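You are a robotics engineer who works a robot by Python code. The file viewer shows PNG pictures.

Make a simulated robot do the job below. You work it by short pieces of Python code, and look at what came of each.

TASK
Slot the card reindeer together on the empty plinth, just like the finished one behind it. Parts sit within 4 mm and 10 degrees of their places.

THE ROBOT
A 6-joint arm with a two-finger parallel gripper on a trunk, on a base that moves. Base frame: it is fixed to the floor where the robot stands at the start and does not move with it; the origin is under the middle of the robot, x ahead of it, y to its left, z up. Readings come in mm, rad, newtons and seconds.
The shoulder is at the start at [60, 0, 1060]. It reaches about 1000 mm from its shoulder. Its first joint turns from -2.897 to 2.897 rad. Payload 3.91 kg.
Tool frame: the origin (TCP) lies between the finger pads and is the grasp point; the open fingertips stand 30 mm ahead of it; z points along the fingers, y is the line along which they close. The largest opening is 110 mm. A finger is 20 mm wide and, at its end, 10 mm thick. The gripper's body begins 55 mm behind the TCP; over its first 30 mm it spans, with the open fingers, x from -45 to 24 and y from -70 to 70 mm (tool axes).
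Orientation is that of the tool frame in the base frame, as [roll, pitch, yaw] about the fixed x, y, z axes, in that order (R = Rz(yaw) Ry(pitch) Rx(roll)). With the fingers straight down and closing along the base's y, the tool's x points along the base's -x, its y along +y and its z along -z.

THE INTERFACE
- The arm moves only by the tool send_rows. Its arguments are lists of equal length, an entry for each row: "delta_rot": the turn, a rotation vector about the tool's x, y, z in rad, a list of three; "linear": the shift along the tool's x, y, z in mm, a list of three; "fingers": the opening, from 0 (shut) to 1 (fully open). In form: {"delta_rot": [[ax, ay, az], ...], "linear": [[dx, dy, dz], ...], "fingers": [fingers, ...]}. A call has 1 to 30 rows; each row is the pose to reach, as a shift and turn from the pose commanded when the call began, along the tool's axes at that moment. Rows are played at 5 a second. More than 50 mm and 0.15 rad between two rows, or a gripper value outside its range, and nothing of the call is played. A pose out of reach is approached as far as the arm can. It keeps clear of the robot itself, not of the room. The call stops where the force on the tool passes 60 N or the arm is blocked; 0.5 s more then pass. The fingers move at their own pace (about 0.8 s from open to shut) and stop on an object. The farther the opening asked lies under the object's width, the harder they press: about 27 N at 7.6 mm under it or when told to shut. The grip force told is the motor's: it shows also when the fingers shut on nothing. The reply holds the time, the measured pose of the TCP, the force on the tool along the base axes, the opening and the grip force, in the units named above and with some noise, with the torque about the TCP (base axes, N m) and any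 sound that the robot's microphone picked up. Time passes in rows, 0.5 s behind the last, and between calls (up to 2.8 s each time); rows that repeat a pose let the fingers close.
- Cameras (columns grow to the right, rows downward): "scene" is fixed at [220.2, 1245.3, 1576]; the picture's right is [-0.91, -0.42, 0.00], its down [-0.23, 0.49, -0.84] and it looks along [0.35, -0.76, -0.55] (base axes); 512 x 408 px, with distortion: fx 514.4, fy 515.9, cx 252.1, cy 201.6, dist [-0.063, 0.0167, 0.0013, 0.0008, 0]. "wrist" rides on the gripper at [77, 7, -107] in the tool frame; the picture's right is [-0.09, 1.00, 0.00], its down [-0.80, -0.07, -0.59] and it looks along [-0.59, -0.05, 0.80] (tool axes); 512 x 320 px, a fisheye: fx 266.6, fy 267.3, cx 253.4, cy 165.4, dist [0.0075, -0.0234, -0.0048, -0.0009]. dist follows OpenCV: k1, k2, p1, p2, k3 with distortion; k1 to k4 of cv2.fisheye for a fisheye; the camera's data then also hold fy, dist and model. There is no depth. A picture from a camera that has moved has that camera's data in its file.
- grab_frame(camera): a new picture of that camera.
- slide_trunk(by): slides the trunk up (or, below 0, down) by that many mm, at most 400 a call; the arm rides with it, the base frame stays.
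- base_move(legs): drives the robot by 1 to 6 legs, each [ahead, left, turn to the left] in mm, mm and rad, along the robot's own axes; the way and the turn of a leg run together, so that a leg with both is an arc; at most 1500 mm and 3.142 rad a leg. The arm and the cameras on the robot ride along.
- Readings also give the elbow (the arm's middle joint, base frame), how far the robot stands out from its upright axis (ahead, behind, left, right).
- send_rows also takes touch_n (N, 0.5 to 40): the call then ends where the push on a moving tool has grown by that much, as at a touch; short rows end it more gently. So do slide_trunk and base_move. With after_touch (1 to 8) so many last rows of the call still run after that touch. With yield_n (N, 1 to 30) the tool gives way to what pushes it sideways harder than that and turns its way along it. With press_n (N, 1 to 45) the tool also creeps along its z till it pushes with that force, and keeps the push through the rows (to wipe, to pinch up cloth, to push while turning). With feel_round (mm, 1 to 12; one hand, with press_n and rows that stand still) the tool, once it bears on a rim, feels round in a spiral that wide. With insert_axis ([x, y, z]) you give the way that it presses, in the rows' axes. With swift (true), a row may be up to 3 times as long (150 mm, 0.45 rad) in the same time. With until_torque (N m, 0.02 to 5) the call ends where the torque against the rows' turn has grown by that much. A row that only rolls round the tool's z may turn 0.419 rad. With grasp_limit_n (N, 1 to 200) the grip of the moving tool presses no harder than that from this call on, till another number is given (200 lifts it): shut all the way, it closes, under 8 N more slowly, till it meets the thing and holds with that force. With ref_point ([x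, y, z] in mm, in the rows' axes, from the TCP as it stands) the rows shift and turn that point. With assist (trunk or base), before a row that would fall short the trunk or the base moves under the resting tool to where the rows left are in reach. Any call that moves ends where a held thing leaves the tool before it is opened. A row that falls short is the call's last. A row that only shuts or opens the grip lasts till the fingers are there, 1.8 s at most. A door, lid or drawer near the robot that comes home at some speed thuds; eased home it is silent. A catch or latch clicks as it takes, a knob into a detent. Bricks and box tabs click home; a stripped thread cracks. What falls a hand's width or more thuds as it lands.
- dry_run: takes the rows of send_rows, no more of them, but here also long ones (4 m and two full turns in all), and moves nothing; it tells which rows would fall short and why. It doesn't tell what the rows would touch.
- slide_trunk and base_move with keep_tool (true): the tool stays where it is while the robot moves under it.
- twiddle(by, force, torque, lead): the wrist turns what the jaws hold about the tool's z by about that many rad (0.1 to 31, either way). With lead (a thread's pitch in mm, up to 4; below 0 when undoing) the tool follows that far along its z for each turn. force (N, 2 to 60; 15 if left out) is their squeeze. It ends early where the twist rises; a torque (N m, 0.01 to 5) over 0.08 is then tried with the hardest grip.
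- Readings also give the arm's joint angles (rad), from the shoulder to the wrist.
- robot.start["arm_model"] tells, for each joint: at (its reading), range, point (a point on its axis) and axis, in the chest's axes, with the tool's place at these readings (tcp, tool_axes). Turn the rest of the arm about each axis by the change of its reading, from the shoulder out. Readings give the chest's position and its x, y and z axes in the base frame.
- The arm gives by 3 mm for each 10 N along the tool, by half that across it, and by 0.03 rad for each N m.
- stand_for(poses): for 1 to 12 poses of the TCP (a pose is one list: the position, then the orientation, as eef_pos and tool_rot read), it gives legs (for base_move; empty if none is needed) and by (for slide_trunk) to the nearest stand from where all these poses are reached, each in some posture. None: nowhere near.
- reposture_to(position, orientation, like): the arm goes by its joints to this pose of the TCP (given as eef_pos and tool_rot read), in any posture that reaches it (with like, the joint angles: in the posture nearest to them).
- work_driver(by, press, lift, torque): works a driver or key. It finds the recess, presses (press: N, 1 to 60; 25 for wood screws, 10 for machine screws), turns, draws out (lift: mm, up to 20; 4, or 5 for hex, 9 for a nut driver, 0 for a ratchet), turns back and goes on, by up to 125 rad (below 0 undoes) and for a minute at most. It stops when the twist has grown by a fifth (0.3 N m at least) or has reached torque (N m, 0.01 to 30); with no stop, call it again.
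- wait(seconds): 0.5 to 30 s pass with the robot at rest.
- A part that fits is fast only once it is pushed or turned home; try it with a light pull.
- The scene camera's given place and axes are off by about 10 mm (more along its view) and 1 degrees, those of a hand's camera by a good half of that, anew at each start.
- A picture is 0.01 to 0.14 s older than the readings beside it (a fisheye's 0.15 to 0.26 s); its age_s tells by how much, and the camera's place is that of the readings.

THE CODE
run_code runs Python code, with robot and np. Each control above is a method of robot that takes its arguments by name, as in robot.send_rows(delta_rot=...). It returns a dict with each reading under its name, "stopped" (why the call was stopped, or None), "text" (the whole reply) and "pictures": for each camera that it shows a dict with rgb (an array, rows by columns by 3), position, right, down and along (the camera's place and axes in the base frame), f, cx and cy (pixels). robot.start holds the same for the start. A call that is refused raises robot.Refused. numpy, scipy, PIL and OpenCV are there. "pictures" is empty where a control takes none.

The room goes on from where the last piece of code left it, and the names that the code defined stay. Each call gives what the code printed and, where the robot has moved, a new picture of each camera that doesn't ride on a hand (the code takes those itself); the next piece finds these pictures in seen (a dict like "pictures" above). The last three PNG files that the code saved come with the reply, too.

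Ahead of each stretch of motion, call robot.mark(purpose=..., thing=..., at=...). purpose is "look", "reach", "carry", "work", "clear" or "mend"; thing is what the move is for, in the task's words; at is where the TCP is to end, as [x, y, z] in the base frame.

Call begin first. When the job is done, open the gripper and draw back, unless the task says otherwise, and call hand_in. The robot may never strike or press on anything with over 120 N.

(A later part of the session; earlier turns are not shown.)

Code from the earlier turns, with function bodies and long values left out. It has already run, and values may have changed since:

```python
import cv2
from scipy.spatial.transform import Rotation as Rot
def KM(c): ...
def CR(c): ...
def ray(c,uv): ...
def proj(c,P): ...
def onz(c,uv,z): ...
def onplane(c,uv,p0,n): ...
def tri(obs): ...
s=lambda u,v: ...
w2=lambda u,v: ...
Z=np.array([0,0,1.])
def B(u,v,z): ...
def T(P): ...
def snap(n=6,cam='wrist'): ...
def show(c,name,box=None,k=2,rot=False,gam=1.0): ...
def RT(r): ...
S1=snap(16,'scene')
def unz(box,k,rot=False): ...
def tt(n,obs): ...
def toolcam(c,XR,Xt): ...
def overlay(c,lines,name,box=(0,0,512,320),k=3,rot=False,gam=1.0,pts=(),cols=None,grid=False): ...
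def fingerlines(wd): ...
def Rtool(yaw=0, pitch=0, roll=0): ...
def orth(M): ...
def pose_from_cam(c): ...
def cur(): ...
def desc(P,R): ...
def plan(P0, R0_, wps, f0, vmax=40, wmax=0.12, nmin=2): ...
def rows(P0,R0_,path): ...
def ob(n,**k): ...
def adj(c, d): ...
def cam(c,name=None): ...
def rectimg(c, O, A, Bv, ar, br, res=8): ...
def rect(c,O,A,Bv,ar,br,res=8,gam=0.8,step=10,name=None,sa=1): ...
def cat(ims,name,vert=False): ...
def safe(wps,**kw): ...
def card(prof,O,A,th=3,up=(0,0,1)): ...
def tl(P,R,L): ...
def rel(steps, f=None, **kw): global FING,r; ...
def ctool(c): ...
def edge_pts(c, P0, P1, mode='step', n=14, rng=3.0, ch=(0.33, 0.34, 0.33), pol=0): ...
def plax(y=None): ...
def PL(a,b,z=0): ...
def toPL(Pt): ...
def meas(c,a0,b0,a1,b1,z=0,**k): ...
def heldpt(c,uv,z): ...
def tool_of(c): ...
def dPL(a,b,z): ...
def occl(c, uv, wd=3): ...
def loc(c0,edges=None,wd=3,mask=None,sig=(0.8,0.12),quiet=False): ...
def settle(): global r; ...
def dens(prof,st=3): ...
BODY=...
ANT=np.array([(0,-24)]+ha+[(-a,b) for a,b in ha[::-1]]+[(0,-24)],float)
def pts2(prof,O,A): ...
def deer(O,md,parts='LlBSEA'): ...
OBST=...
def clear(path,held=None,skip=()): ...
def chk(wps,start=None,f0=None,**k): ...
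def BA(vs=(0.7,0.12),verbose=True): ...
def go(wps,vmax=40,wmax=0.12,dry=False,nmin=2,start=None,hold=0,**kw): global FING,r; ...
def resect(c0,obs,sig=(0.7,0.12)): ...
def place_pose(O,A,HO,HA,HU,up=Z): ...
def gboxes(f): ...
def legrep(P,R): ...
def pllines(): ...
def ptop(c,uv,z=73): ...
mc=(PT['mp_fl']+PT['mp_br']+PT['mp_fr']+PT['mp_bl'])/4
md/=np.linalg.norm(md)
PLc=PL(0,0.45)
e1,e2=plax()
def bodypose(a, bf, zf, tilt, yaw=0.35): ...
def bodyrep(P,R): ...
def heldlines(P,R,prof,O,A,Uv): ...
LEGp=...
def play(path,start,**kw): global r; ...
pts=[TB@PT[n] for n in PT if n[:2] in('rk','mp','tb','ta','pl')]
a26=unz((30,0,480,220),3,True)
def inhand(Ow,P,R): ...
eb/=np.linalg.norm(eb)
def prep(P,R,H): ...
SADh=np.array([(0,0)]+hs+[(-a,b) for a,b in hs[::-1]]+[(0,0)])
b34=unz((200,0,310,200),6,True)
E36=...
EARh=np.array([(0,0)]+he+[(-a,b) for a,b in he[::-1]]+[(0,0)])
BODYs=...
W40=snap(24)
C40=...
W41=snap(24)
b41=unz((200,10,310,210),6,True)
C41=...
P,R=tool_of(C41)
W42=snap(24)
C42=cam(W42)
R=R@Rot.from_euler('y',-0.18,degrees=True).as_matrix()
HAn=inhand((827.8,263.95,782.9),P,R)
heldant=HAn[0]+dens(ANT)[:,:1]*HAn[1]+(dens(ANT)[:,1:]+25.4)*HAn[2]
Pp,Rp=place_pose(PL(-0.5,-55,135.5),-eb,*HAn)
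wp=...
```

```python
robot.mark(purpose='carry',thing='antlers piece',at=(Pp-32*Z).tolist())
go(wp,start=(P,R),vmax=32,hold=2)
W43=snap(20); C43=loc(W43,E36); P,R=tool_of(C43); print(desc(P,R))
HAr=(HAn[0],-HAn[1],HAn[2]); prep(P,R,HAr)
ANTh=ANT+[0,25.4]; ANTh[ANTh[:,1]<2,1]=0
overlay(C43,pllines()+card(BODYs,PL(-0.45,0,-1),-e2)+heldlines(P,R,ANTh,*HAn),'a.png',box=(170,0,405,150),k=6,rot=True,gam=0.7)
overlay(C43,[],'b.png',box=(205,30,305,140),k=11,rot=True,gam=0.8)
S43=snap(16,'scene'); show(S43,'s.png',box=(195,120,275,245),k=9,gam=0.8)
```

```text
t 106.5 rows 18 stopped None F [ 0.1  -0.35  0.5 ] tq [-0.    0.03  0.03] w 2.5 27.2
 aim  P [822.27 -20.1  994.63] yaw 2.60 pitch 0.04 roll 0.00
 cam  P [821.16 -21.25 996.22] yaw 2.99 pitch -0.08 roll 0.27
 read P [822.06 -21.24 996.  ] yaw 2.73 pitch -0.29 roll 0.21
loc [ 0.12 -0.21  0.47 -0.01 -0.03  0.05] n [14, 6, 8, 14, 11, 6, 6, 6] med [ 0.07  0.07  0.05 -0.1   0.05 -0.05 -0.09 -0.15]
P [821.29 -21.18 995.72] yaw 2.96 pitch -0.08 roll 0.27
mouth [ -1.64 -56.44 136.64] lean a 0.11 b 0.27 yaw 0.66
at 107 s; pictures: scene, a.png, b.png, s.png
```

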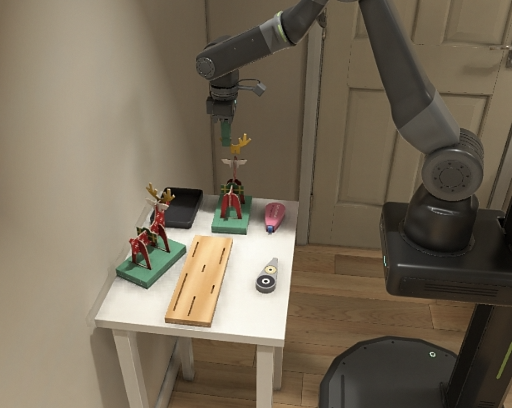

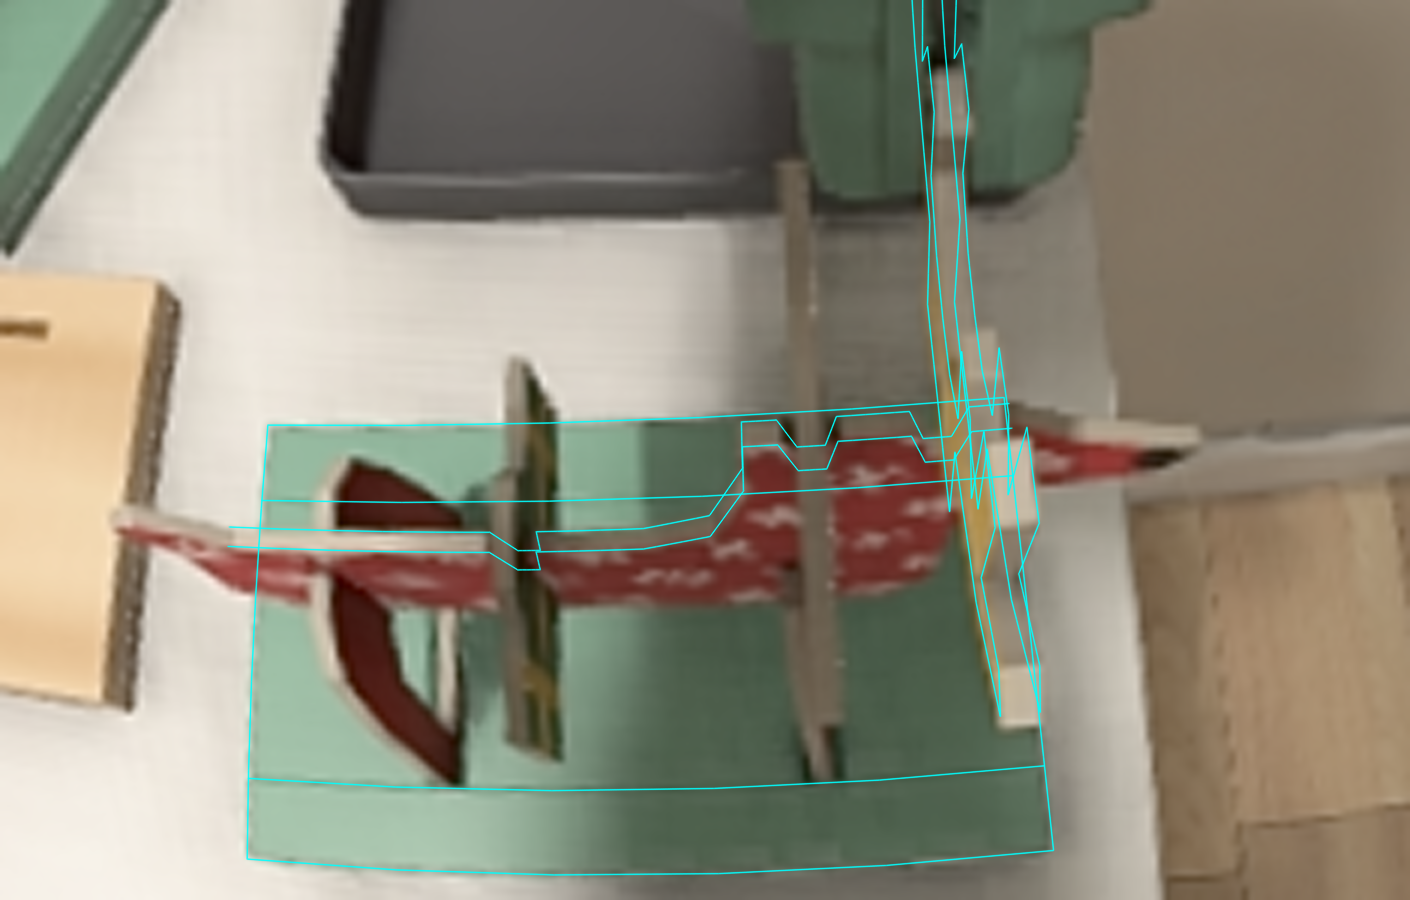

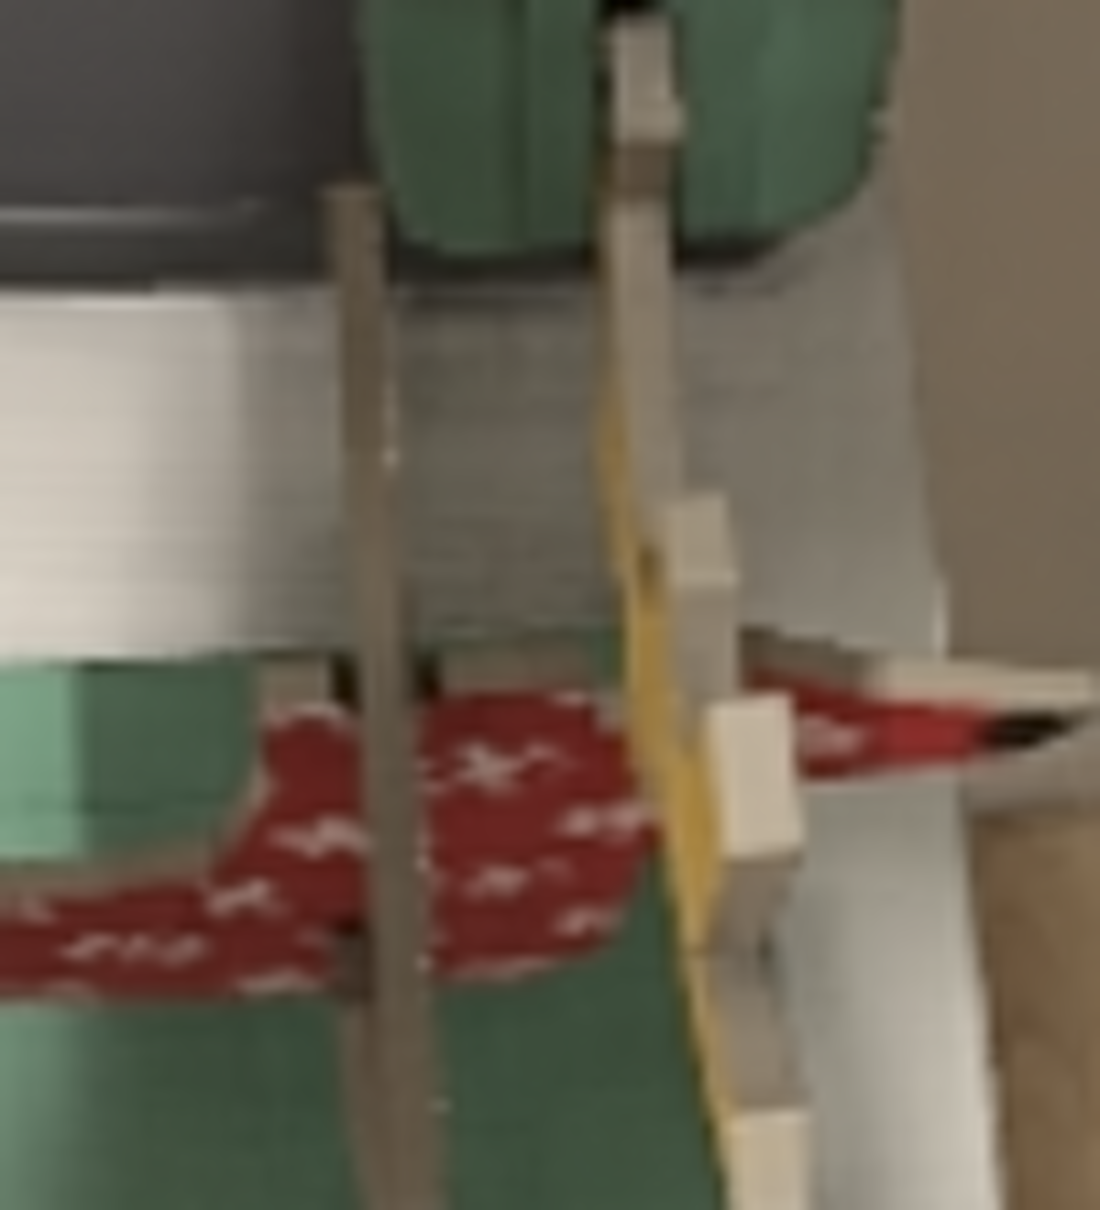

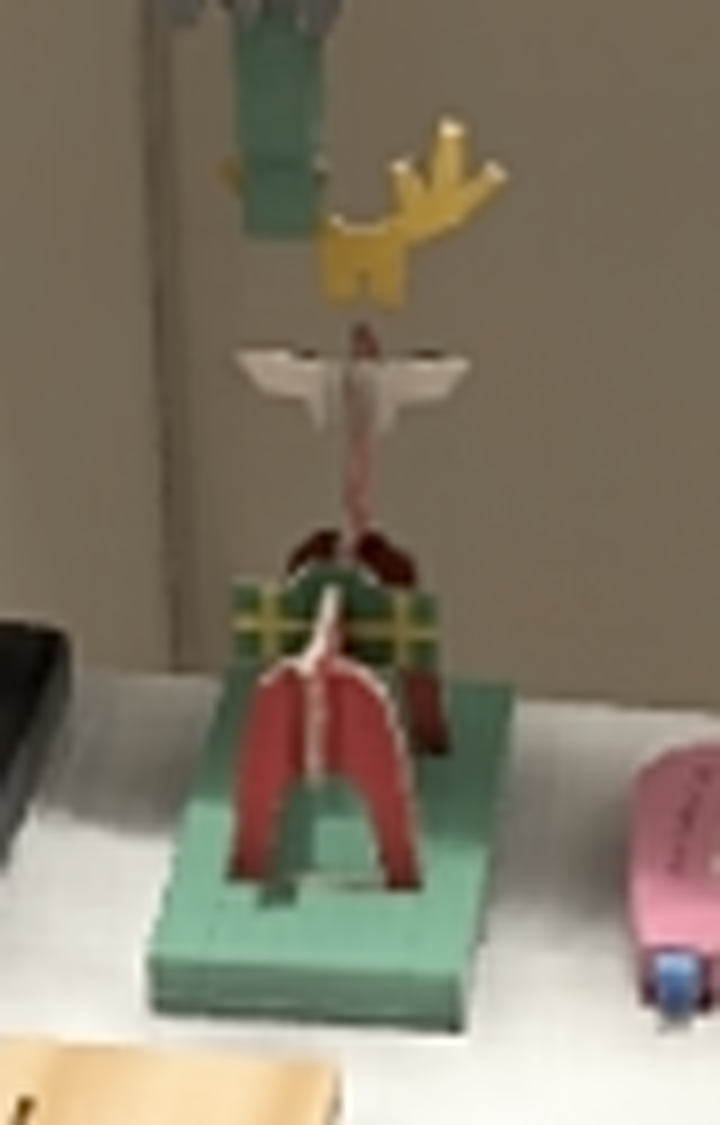

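```python
b43=unz((205,30,305,140),11,True); print([ptop(C43,b43(*x),127.3) for x in[(256,688),(330,683),(440,672),(586,668)]])
d0=dPL(1.1,0.3,0)
rel([d0*.6+[0,0,-1],d0+[0,0,-3],d0+[0,0,-6],d0+[0,0,-9],d0+[0,0,-11],d0+[0,0,-13],d0+[0,0,-13],d0+[0,0,-13]],touch_n=3)
W44=snap(16); C44=loc(W44,E36); P,R=tool_of(C44); print(desc(P,R)); o=prep(P,R,HAr)
overlay(C44,[],'b.png',box=(205,30,305,140),k=11,rot=True,gam=0.8)
```

```text
[array([ -0.58, -32.77, 127.3 ]), array([ -0.51, -37.36, 127.3 ]), array([ -0.23, -44.17, 127.3 ]), array([ -0.63, -53.15, 127.3 ])]
t 108.3 stopped None F [ 0.12  0.38 -0.5 ] tq [-0.01  0.03  0.03] w 2.5 27.0
 cam  P [823.01 -21.67 980.8 ] yaw 2.95 pitch -0.10 roll 0.27
 read P [823.65 -19.54 981.6 ] yaw 2.73 pitch -0.29 roll 0.09
 > mean force: [0.1, -0.18, 0.03]
loc [ 1.88 -0.06 -0.04  0.    0.01  0.04] n [14, 6, 5, 14, 12, 6, 6, 6] med [-0.04  0.07  0.01 -0.03  0.04  0.03 -0.06 -0.11]
P [823.01 -19.77 980.78] yaw 2.94 pitch -0.10 roll 0.25
mouth [  0.12 -55.08 121.71] lean a 0.13 b 0.25 yaw 0.64
at 108 s; pictures: scene, b.png
```

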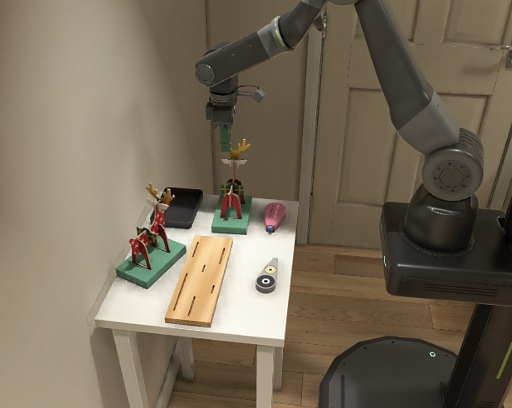

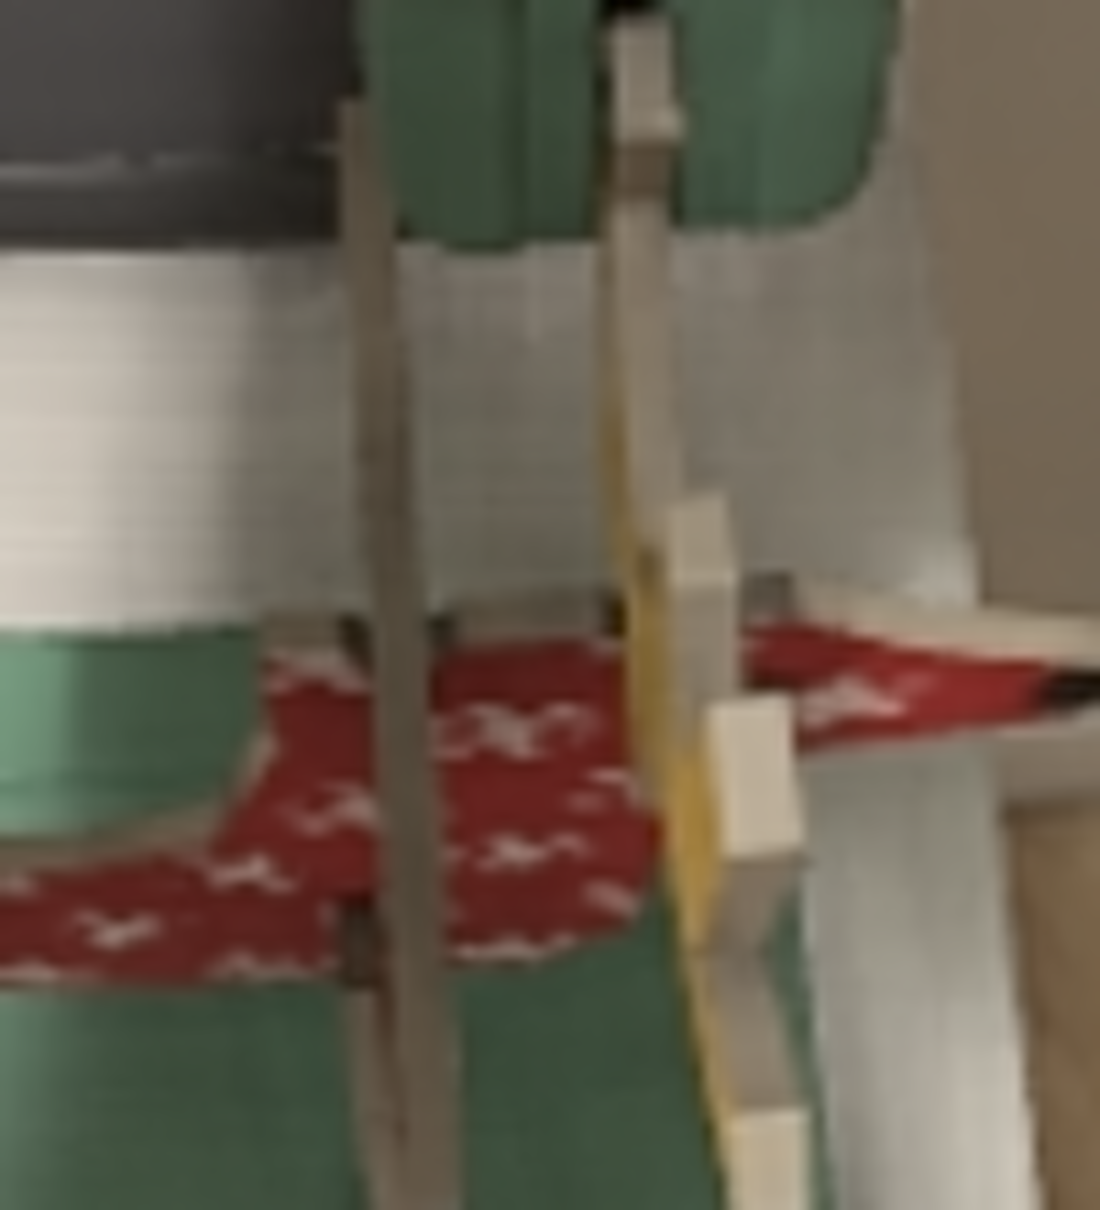

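```python
d0=dPL(-0.3,-0.3,0)
steps=[d0+[0,0,-z] for z in(1,2.5,4,5.5,7.5,9.5,12,14,15.5,17,18.5,20,21.5)]
rel(steps,touch_n=3)
W45=snap(16); C45=loc(W45,E36); P,R=tool_of(C45); print(desc(P,R)); o=prep(P,R,HAr)
overlay(C45,pllines()+card(BODYs,PL(-0.45,0,-1),-e2),'a.png',box=(170,0,415,170),k=5,rot=True,gam=0.7)
S45=snap(16,'scene'); show(S45,'s.png',box=(195,120,275,245),k=9,gam=0.8)
```

```text
t 111.5 stopped stopped in row 13: the force on the tool changed by as much as was asked; the commanded pose now lies on the row's line, as far along as the tool got F [ 1.14 -0.04  1.1 ] tq [-0.03  0.04  0.02] w 2.5 26.9
 cam  P [822.48 -20.65 963.81] yaw 2.95 pitch -0.17 roll 0.29
 read P [823.71 -21.34 963.9 ] yaw 2.73 pitch -0.29 roll 0.09
 > stopped in row 13: the force on the tool changed by as much as was asked; the commanded pose now lies on the row's line, as far along as the tool got
loc [ 1.31  0.28  0.77 -0.04 -0.01  0.05] n [14, 6, 7, 14, 14, 6, 6, 6] med [-0.05  0.14 -0.02 -0.05  0.1  -0.07 -0.03 -0.08]
P [823.26 -19.38 963.38] yaw 2.92 pitch -0.14 roll 0.27
mouth [  0.34 -54.72 104.33] lean a 0.18 b 0.28 yaw 0.62
at 111 s; pictures: scene, a.png, s.png
```

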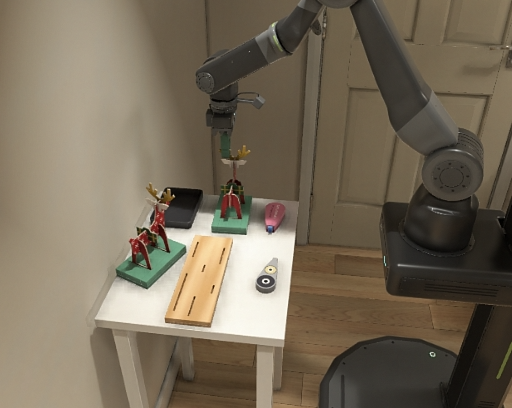

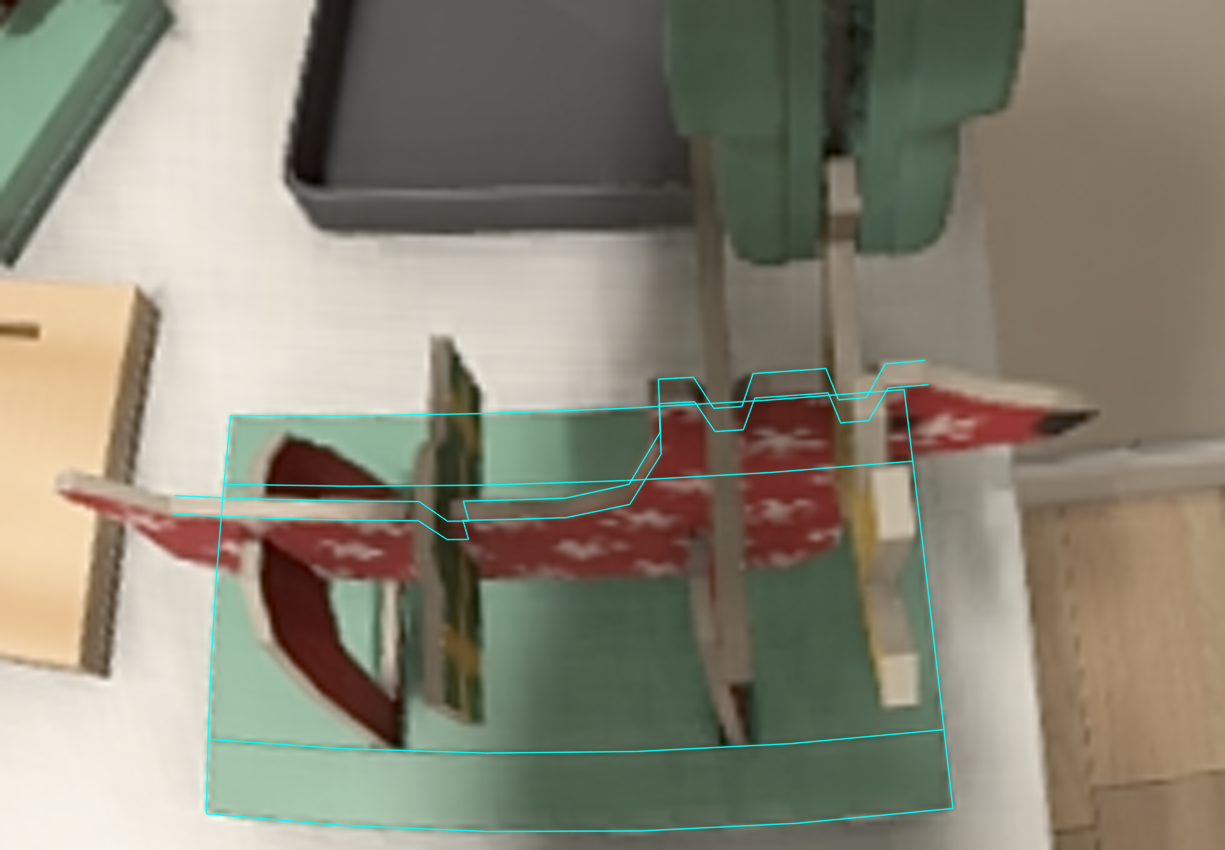

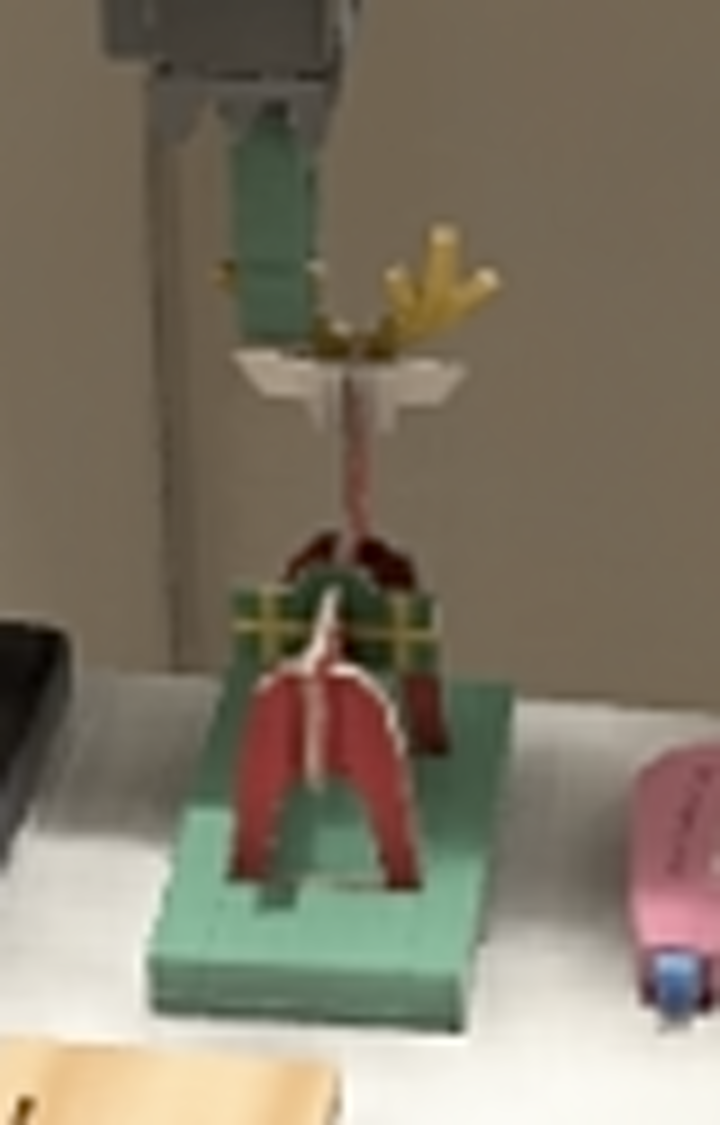

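```python
robot.mark(purpose='clear',thing='antlers piece',at=B(745,45,1005).tolist())
rel([(0,0,0)],f=12)
OBST['new']=np.vstack(list(deer(PL(-0.45,0,-1),-e2,'LlBSEA').values()))
rel([(0,0,5),(0,0,16),(0,0,32),(0,0,48)],f=[12,12,18,24])
W46=snap(12)
wp=[(B(790,5,1018),Rtool(2.5,6),70),(B(745,45,1005),Rtool(2.3,16),110)]
chk(wp,start=(P+48*Z,R))
go(wp,start=(P+48*Z,R),vmax=28,hold=3)
W47=snap(24); show(W47,'w.png',k=3,rot=True,gam=0.8)
S47=snap(20,'scene'); show(S47,'s.png',box=(105,130,295,335),k=6,gam=0.8)
```

```text
t 112.2 stopped None F [ 0.66  0.11 -1.3 ] tq [0.01 0.01 0.01] w 11.8 0.0
 cam  P [822.16 -20.94 963.73] yaw 2.95 pitch -0.23 roll 0.25
 read P [823.3  -21.63 963.8 ] yaw 2.73 pitch -0.40 roll 0.09
 > mean force: [-0.18, -0.19, 0.23]
t 113.6 stopped None F [ 0.48 -0.47  1.  ] tq [-0.01 -0.02  0.  ] w 23.9 0.0
 cam  P [ 822.09  -21.23 1012.24] yaw 3.03 pitch 0.16 roll 0.23
 read P [ 822.42  -20.1  1012.2 ] yaw 2.90 pitch 0.06 roll -0.03
clear: new-fing 17.2@9 of 12
t 115.3 rows 8 stopped None F [-0.05 -0.51 -0.7 ] tq [-0.03 -0.01  0.02] w 109.1 0.0
 aim  P [ 745.   45. 1005.] yaw 2.30 pitch 16.00 roll -0.00
 cam  P [ 742.34   43.63 1003.84] yaw 1.99 pitch 16.20 roll 0.09
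 read P [ 743.62   44.97 1004.8 ] yaw 1.87 pitch 16.10 roll -0.09
at 115 s; pictures: scene, w.png, s.png
```

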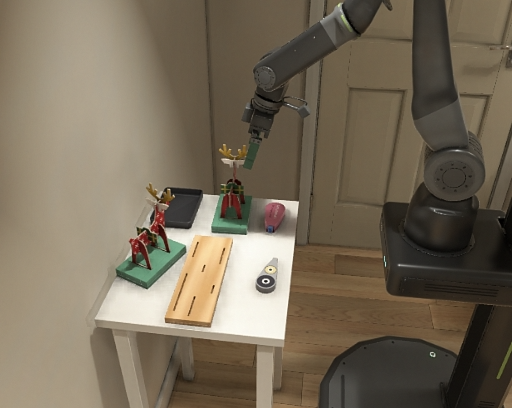

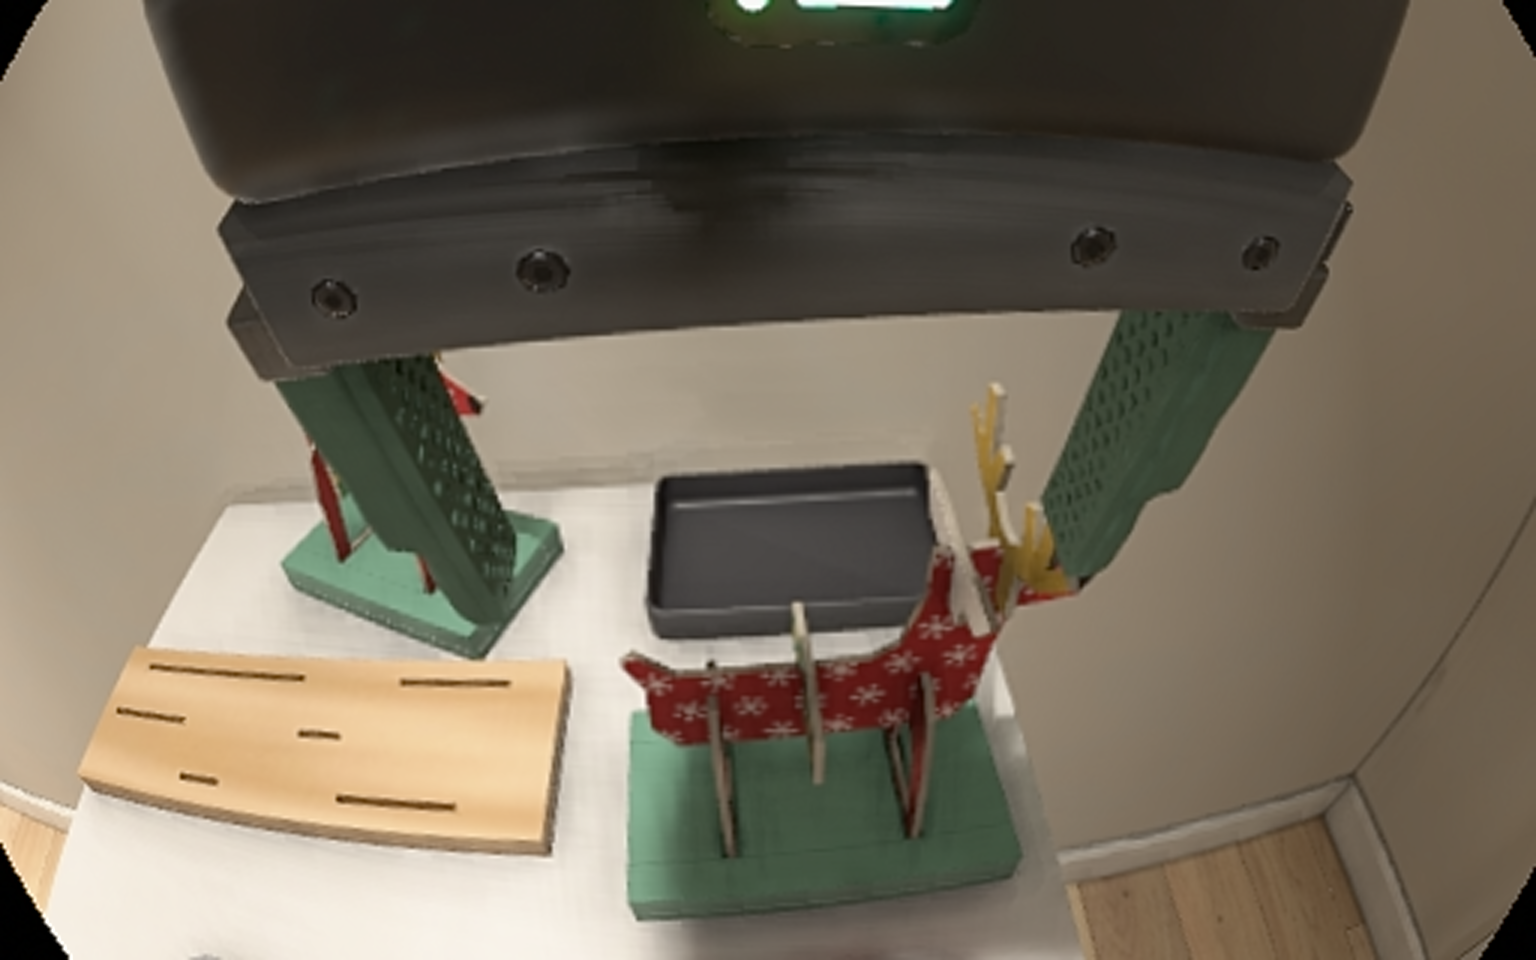

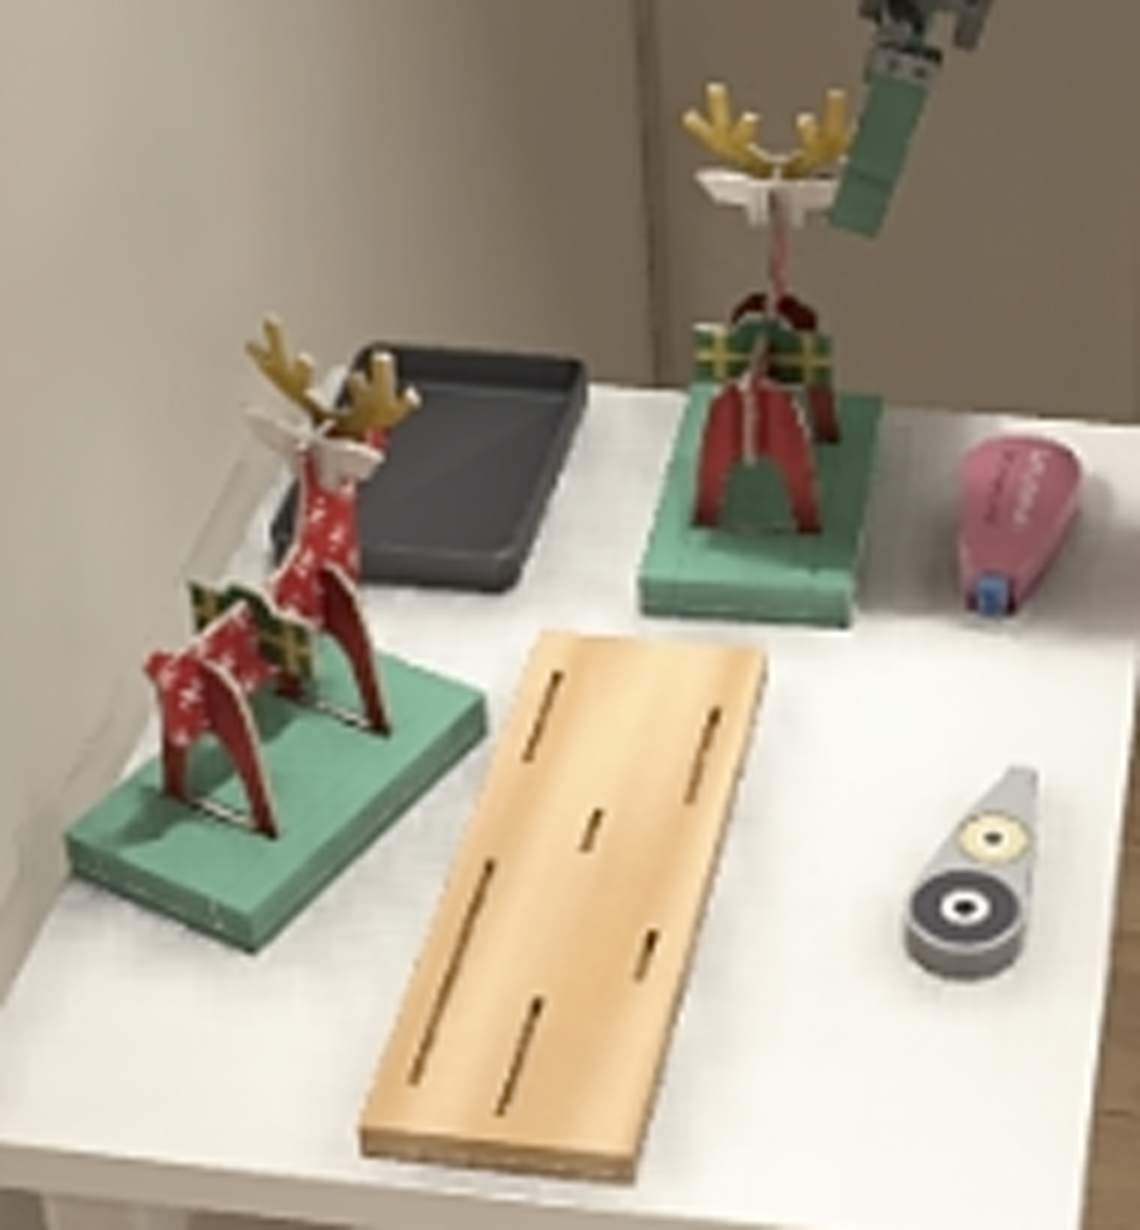

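```python
ha=[(12,-25.4),(12,-3.5),(28,3),(40.5,17),(37,21),(28,13),(29,33),(23,33),(20.5,12),(15,21),(9.5,20),(11.8,6),(6,1),(0,0)]
ANT2=np.array(ha+[(-a,b) for a,b in ha[::-1]],float)
def template(O,hd):
    n=np.array([-hd[1],hd[0],0]); L=[]
    L+=card(LEGp,O+35*hd-3.5*Z,n)+card(LEGp,O-35*hd-3.5*Z,n)+card(BODY,O-0.5*Z,hd)+card(SADh,O-3.9*hd+53*Z,n)+card(EARh,O+40.2*hd+104.5*Z,n)+card(ANT2,O+55.3*hd+130*Z,n)
    return L
E47=[((-45,72),(-45,-72),'step'),((-42,75),(30,75),'step'),((-42,-75),(30,-75),'step'),((-28.7,28),(-28.7,-28),'line'),((-28.7,42),(-28.7,72),'line'),((-28.7,-42),(-28.7,-72),'line')]
_oc=occl; occl=lambda c,uv,wd=3: np.atleast_2d(uv)[:,1]>196
C47=loc(W47,E47); occl=_oc
overlay(C47,template(PLc,-e2),'a.png',box=(140,10,315,200),k=7,rot=True,gam=0.8)
overlay(cam('W10'),template(mc,md),'b.png',box=(300,0,490,160),k=6,rot=True,gam=0.8)
C46=loc(W46,E36,wd=24)
overlay(C46,template(PLc,-e2),'c.png',box=(170,0,390,150),k=6,rot=True,gam=0.8)
a=S1['rgb'];b=S47['rgb']
for n,bx in dict(model=(112,182,186,290),tray=(150,186,203,228),pink=(262,200,288,235),tape=(252,255,282,296)).items():
    A=a[bx[1]:bx[3],bx[0]:bx[2]].mean(2).astype(np.float32);Bq=b[bx[1]:bx[3],bx[0]:bx[2]].mean(2).astype(np.float32); print(n,cv2.phaseCorrelate(A,Bq))
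```

```text
loc [ 1.48  0.11 -0.63  0.    0.01  0.04] n [9, 14, 14, 14, 6, 6] med [ 0.37  0.04 -0.04 -0.08 -0.07 -0.12]
loc [ 2.67 -0.98  1.19  0.01  0.    0.02] n [14, 6, 3, 14, 14, 6, 6, 6] med [ 0.    0.05  0.11 -0.1   0.1  -0.02 -0.04 -0.08]
model ((0.6230637895817353, 0.05615017932773014), 0.8839114296877826)
tray ((0.033974449453513245, 0.5208782238165881), 0.9126485897189796)
pink ((0.774357400880243, -0.06405456624402461), 0.38310418992376133)
tape ((-0.03142462795490886, 0.4444652963023259), 0.6018436988194783)
at 115 s; pictures: a.png, b.png, c.png
```

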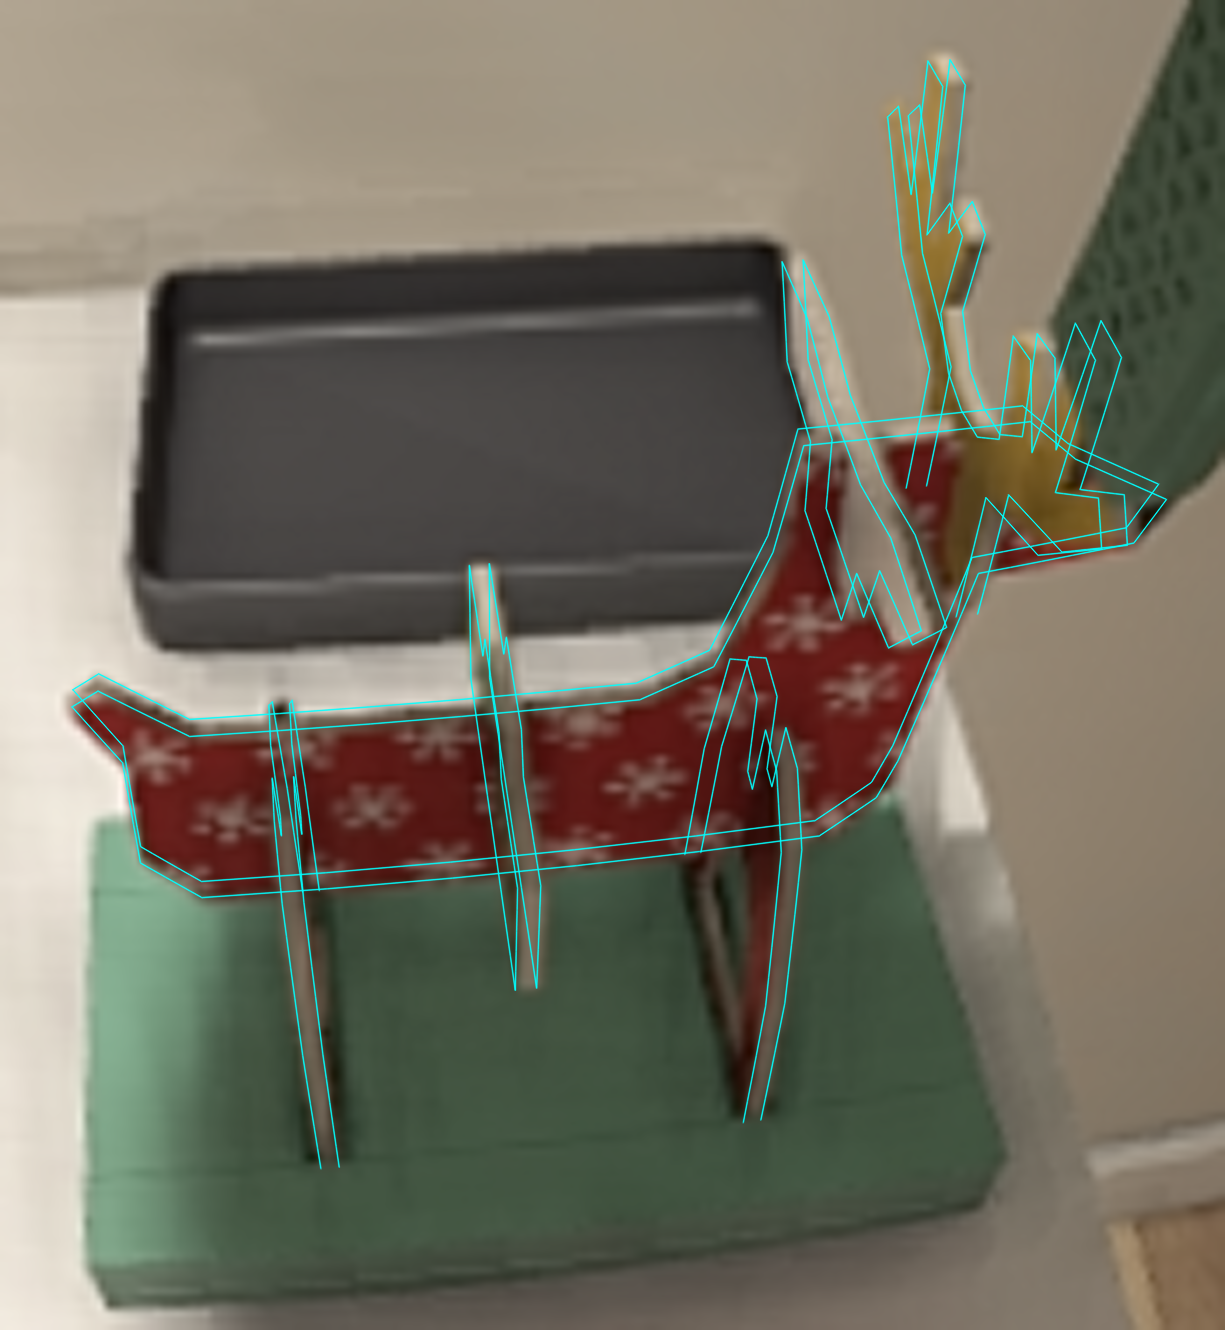

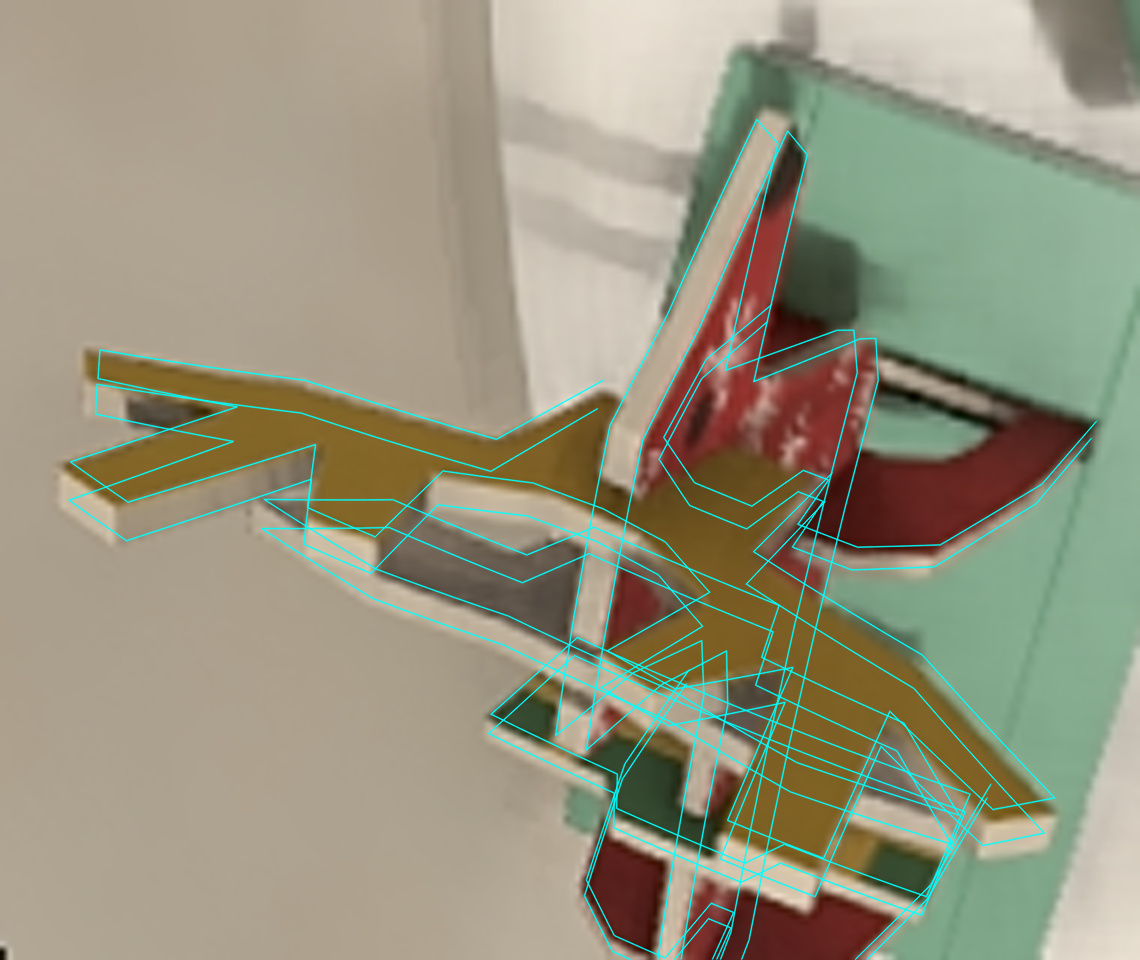

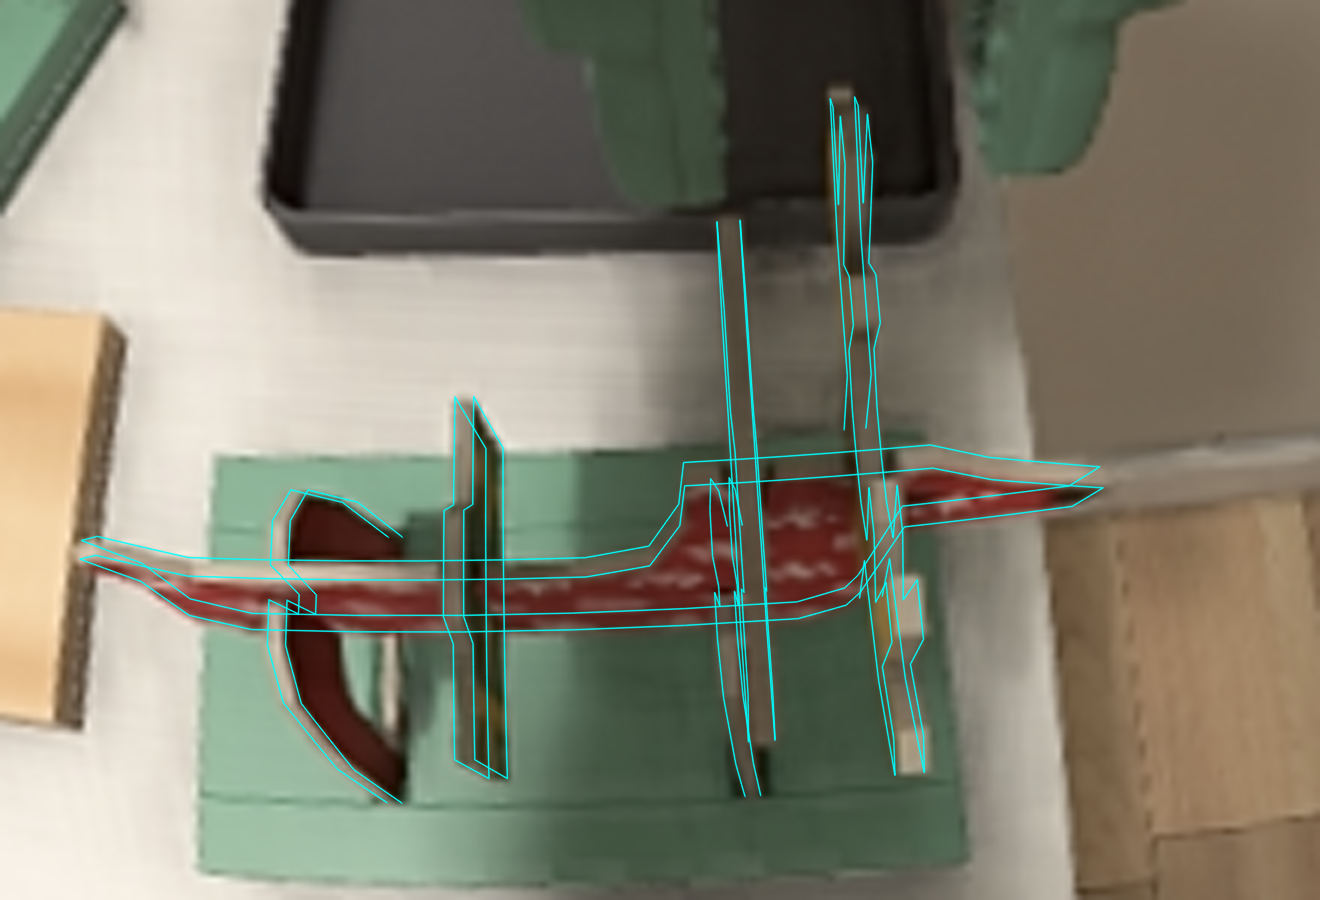

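```python
wp=[(B(670,60,1060),Rtool(2.3,10),110)]
robot.mark(purpose='clear',thing='card reindeer',at=wp[0][0].tolist())
go(wp,vmax=35,hold=1)
W48=snap(16); show(W48,'w.png',box=(100,0,420,210),k=4,rot=True,gam=0.8)
S48=snap(20,'scene'); show(S48,'s.png',box=(105,130,295,335),k=5,gam=0.8)
```

```text
t 117.5 rows 5 stopped None F [ 0.17 -0.79  0.4 ] tq [ 0.05 -0.03  0.02] w 109.1 0.1
 aim  P [ 670.   60. 1060.] yaw 2.30 pitch 10.00 roll 0.00
 cam  P [ 670.79   59.28 1060.69] yaw 2.24 pitch 9.94 roll -0.09
 read P [ 671.32   60.08 1061.6 ] yaw 2.27 pitch 9.97 roll -0.32
at 117 s; pictures: scene, w.png, s.png
```

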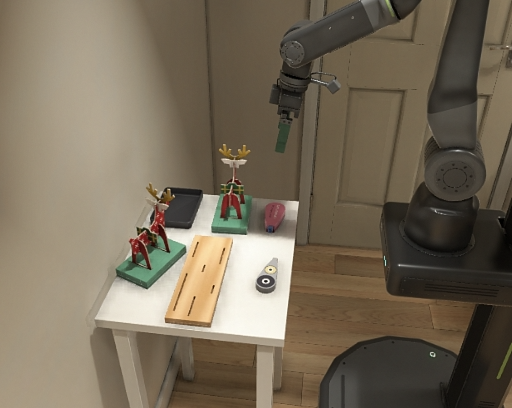

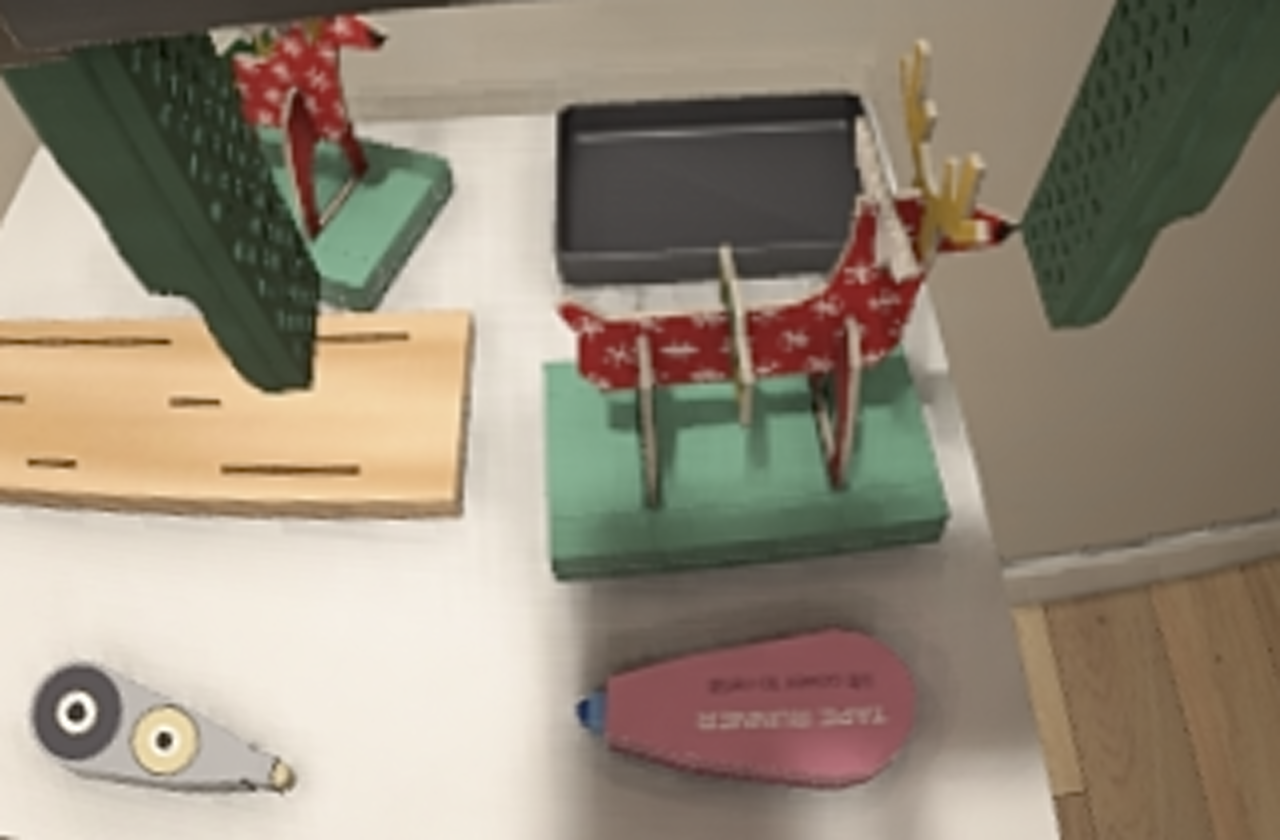

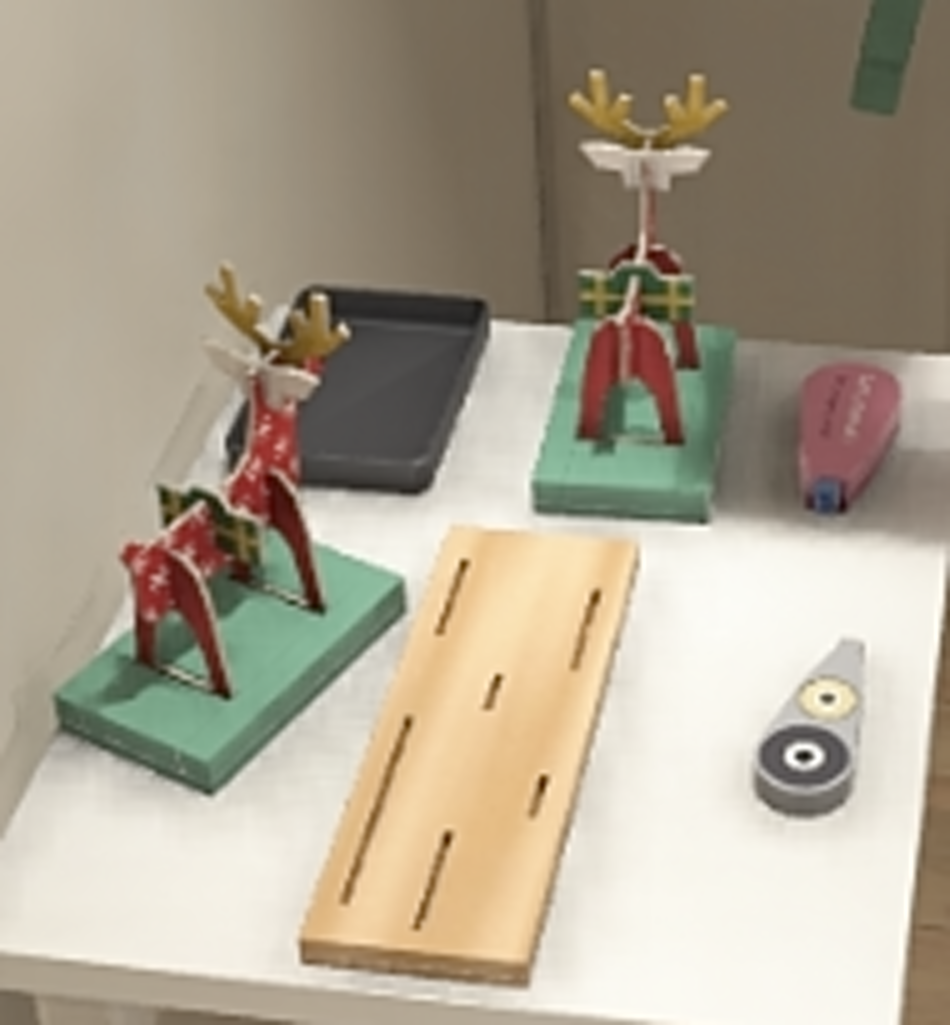

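Request:
hand_in()

```text
Handed in.
```

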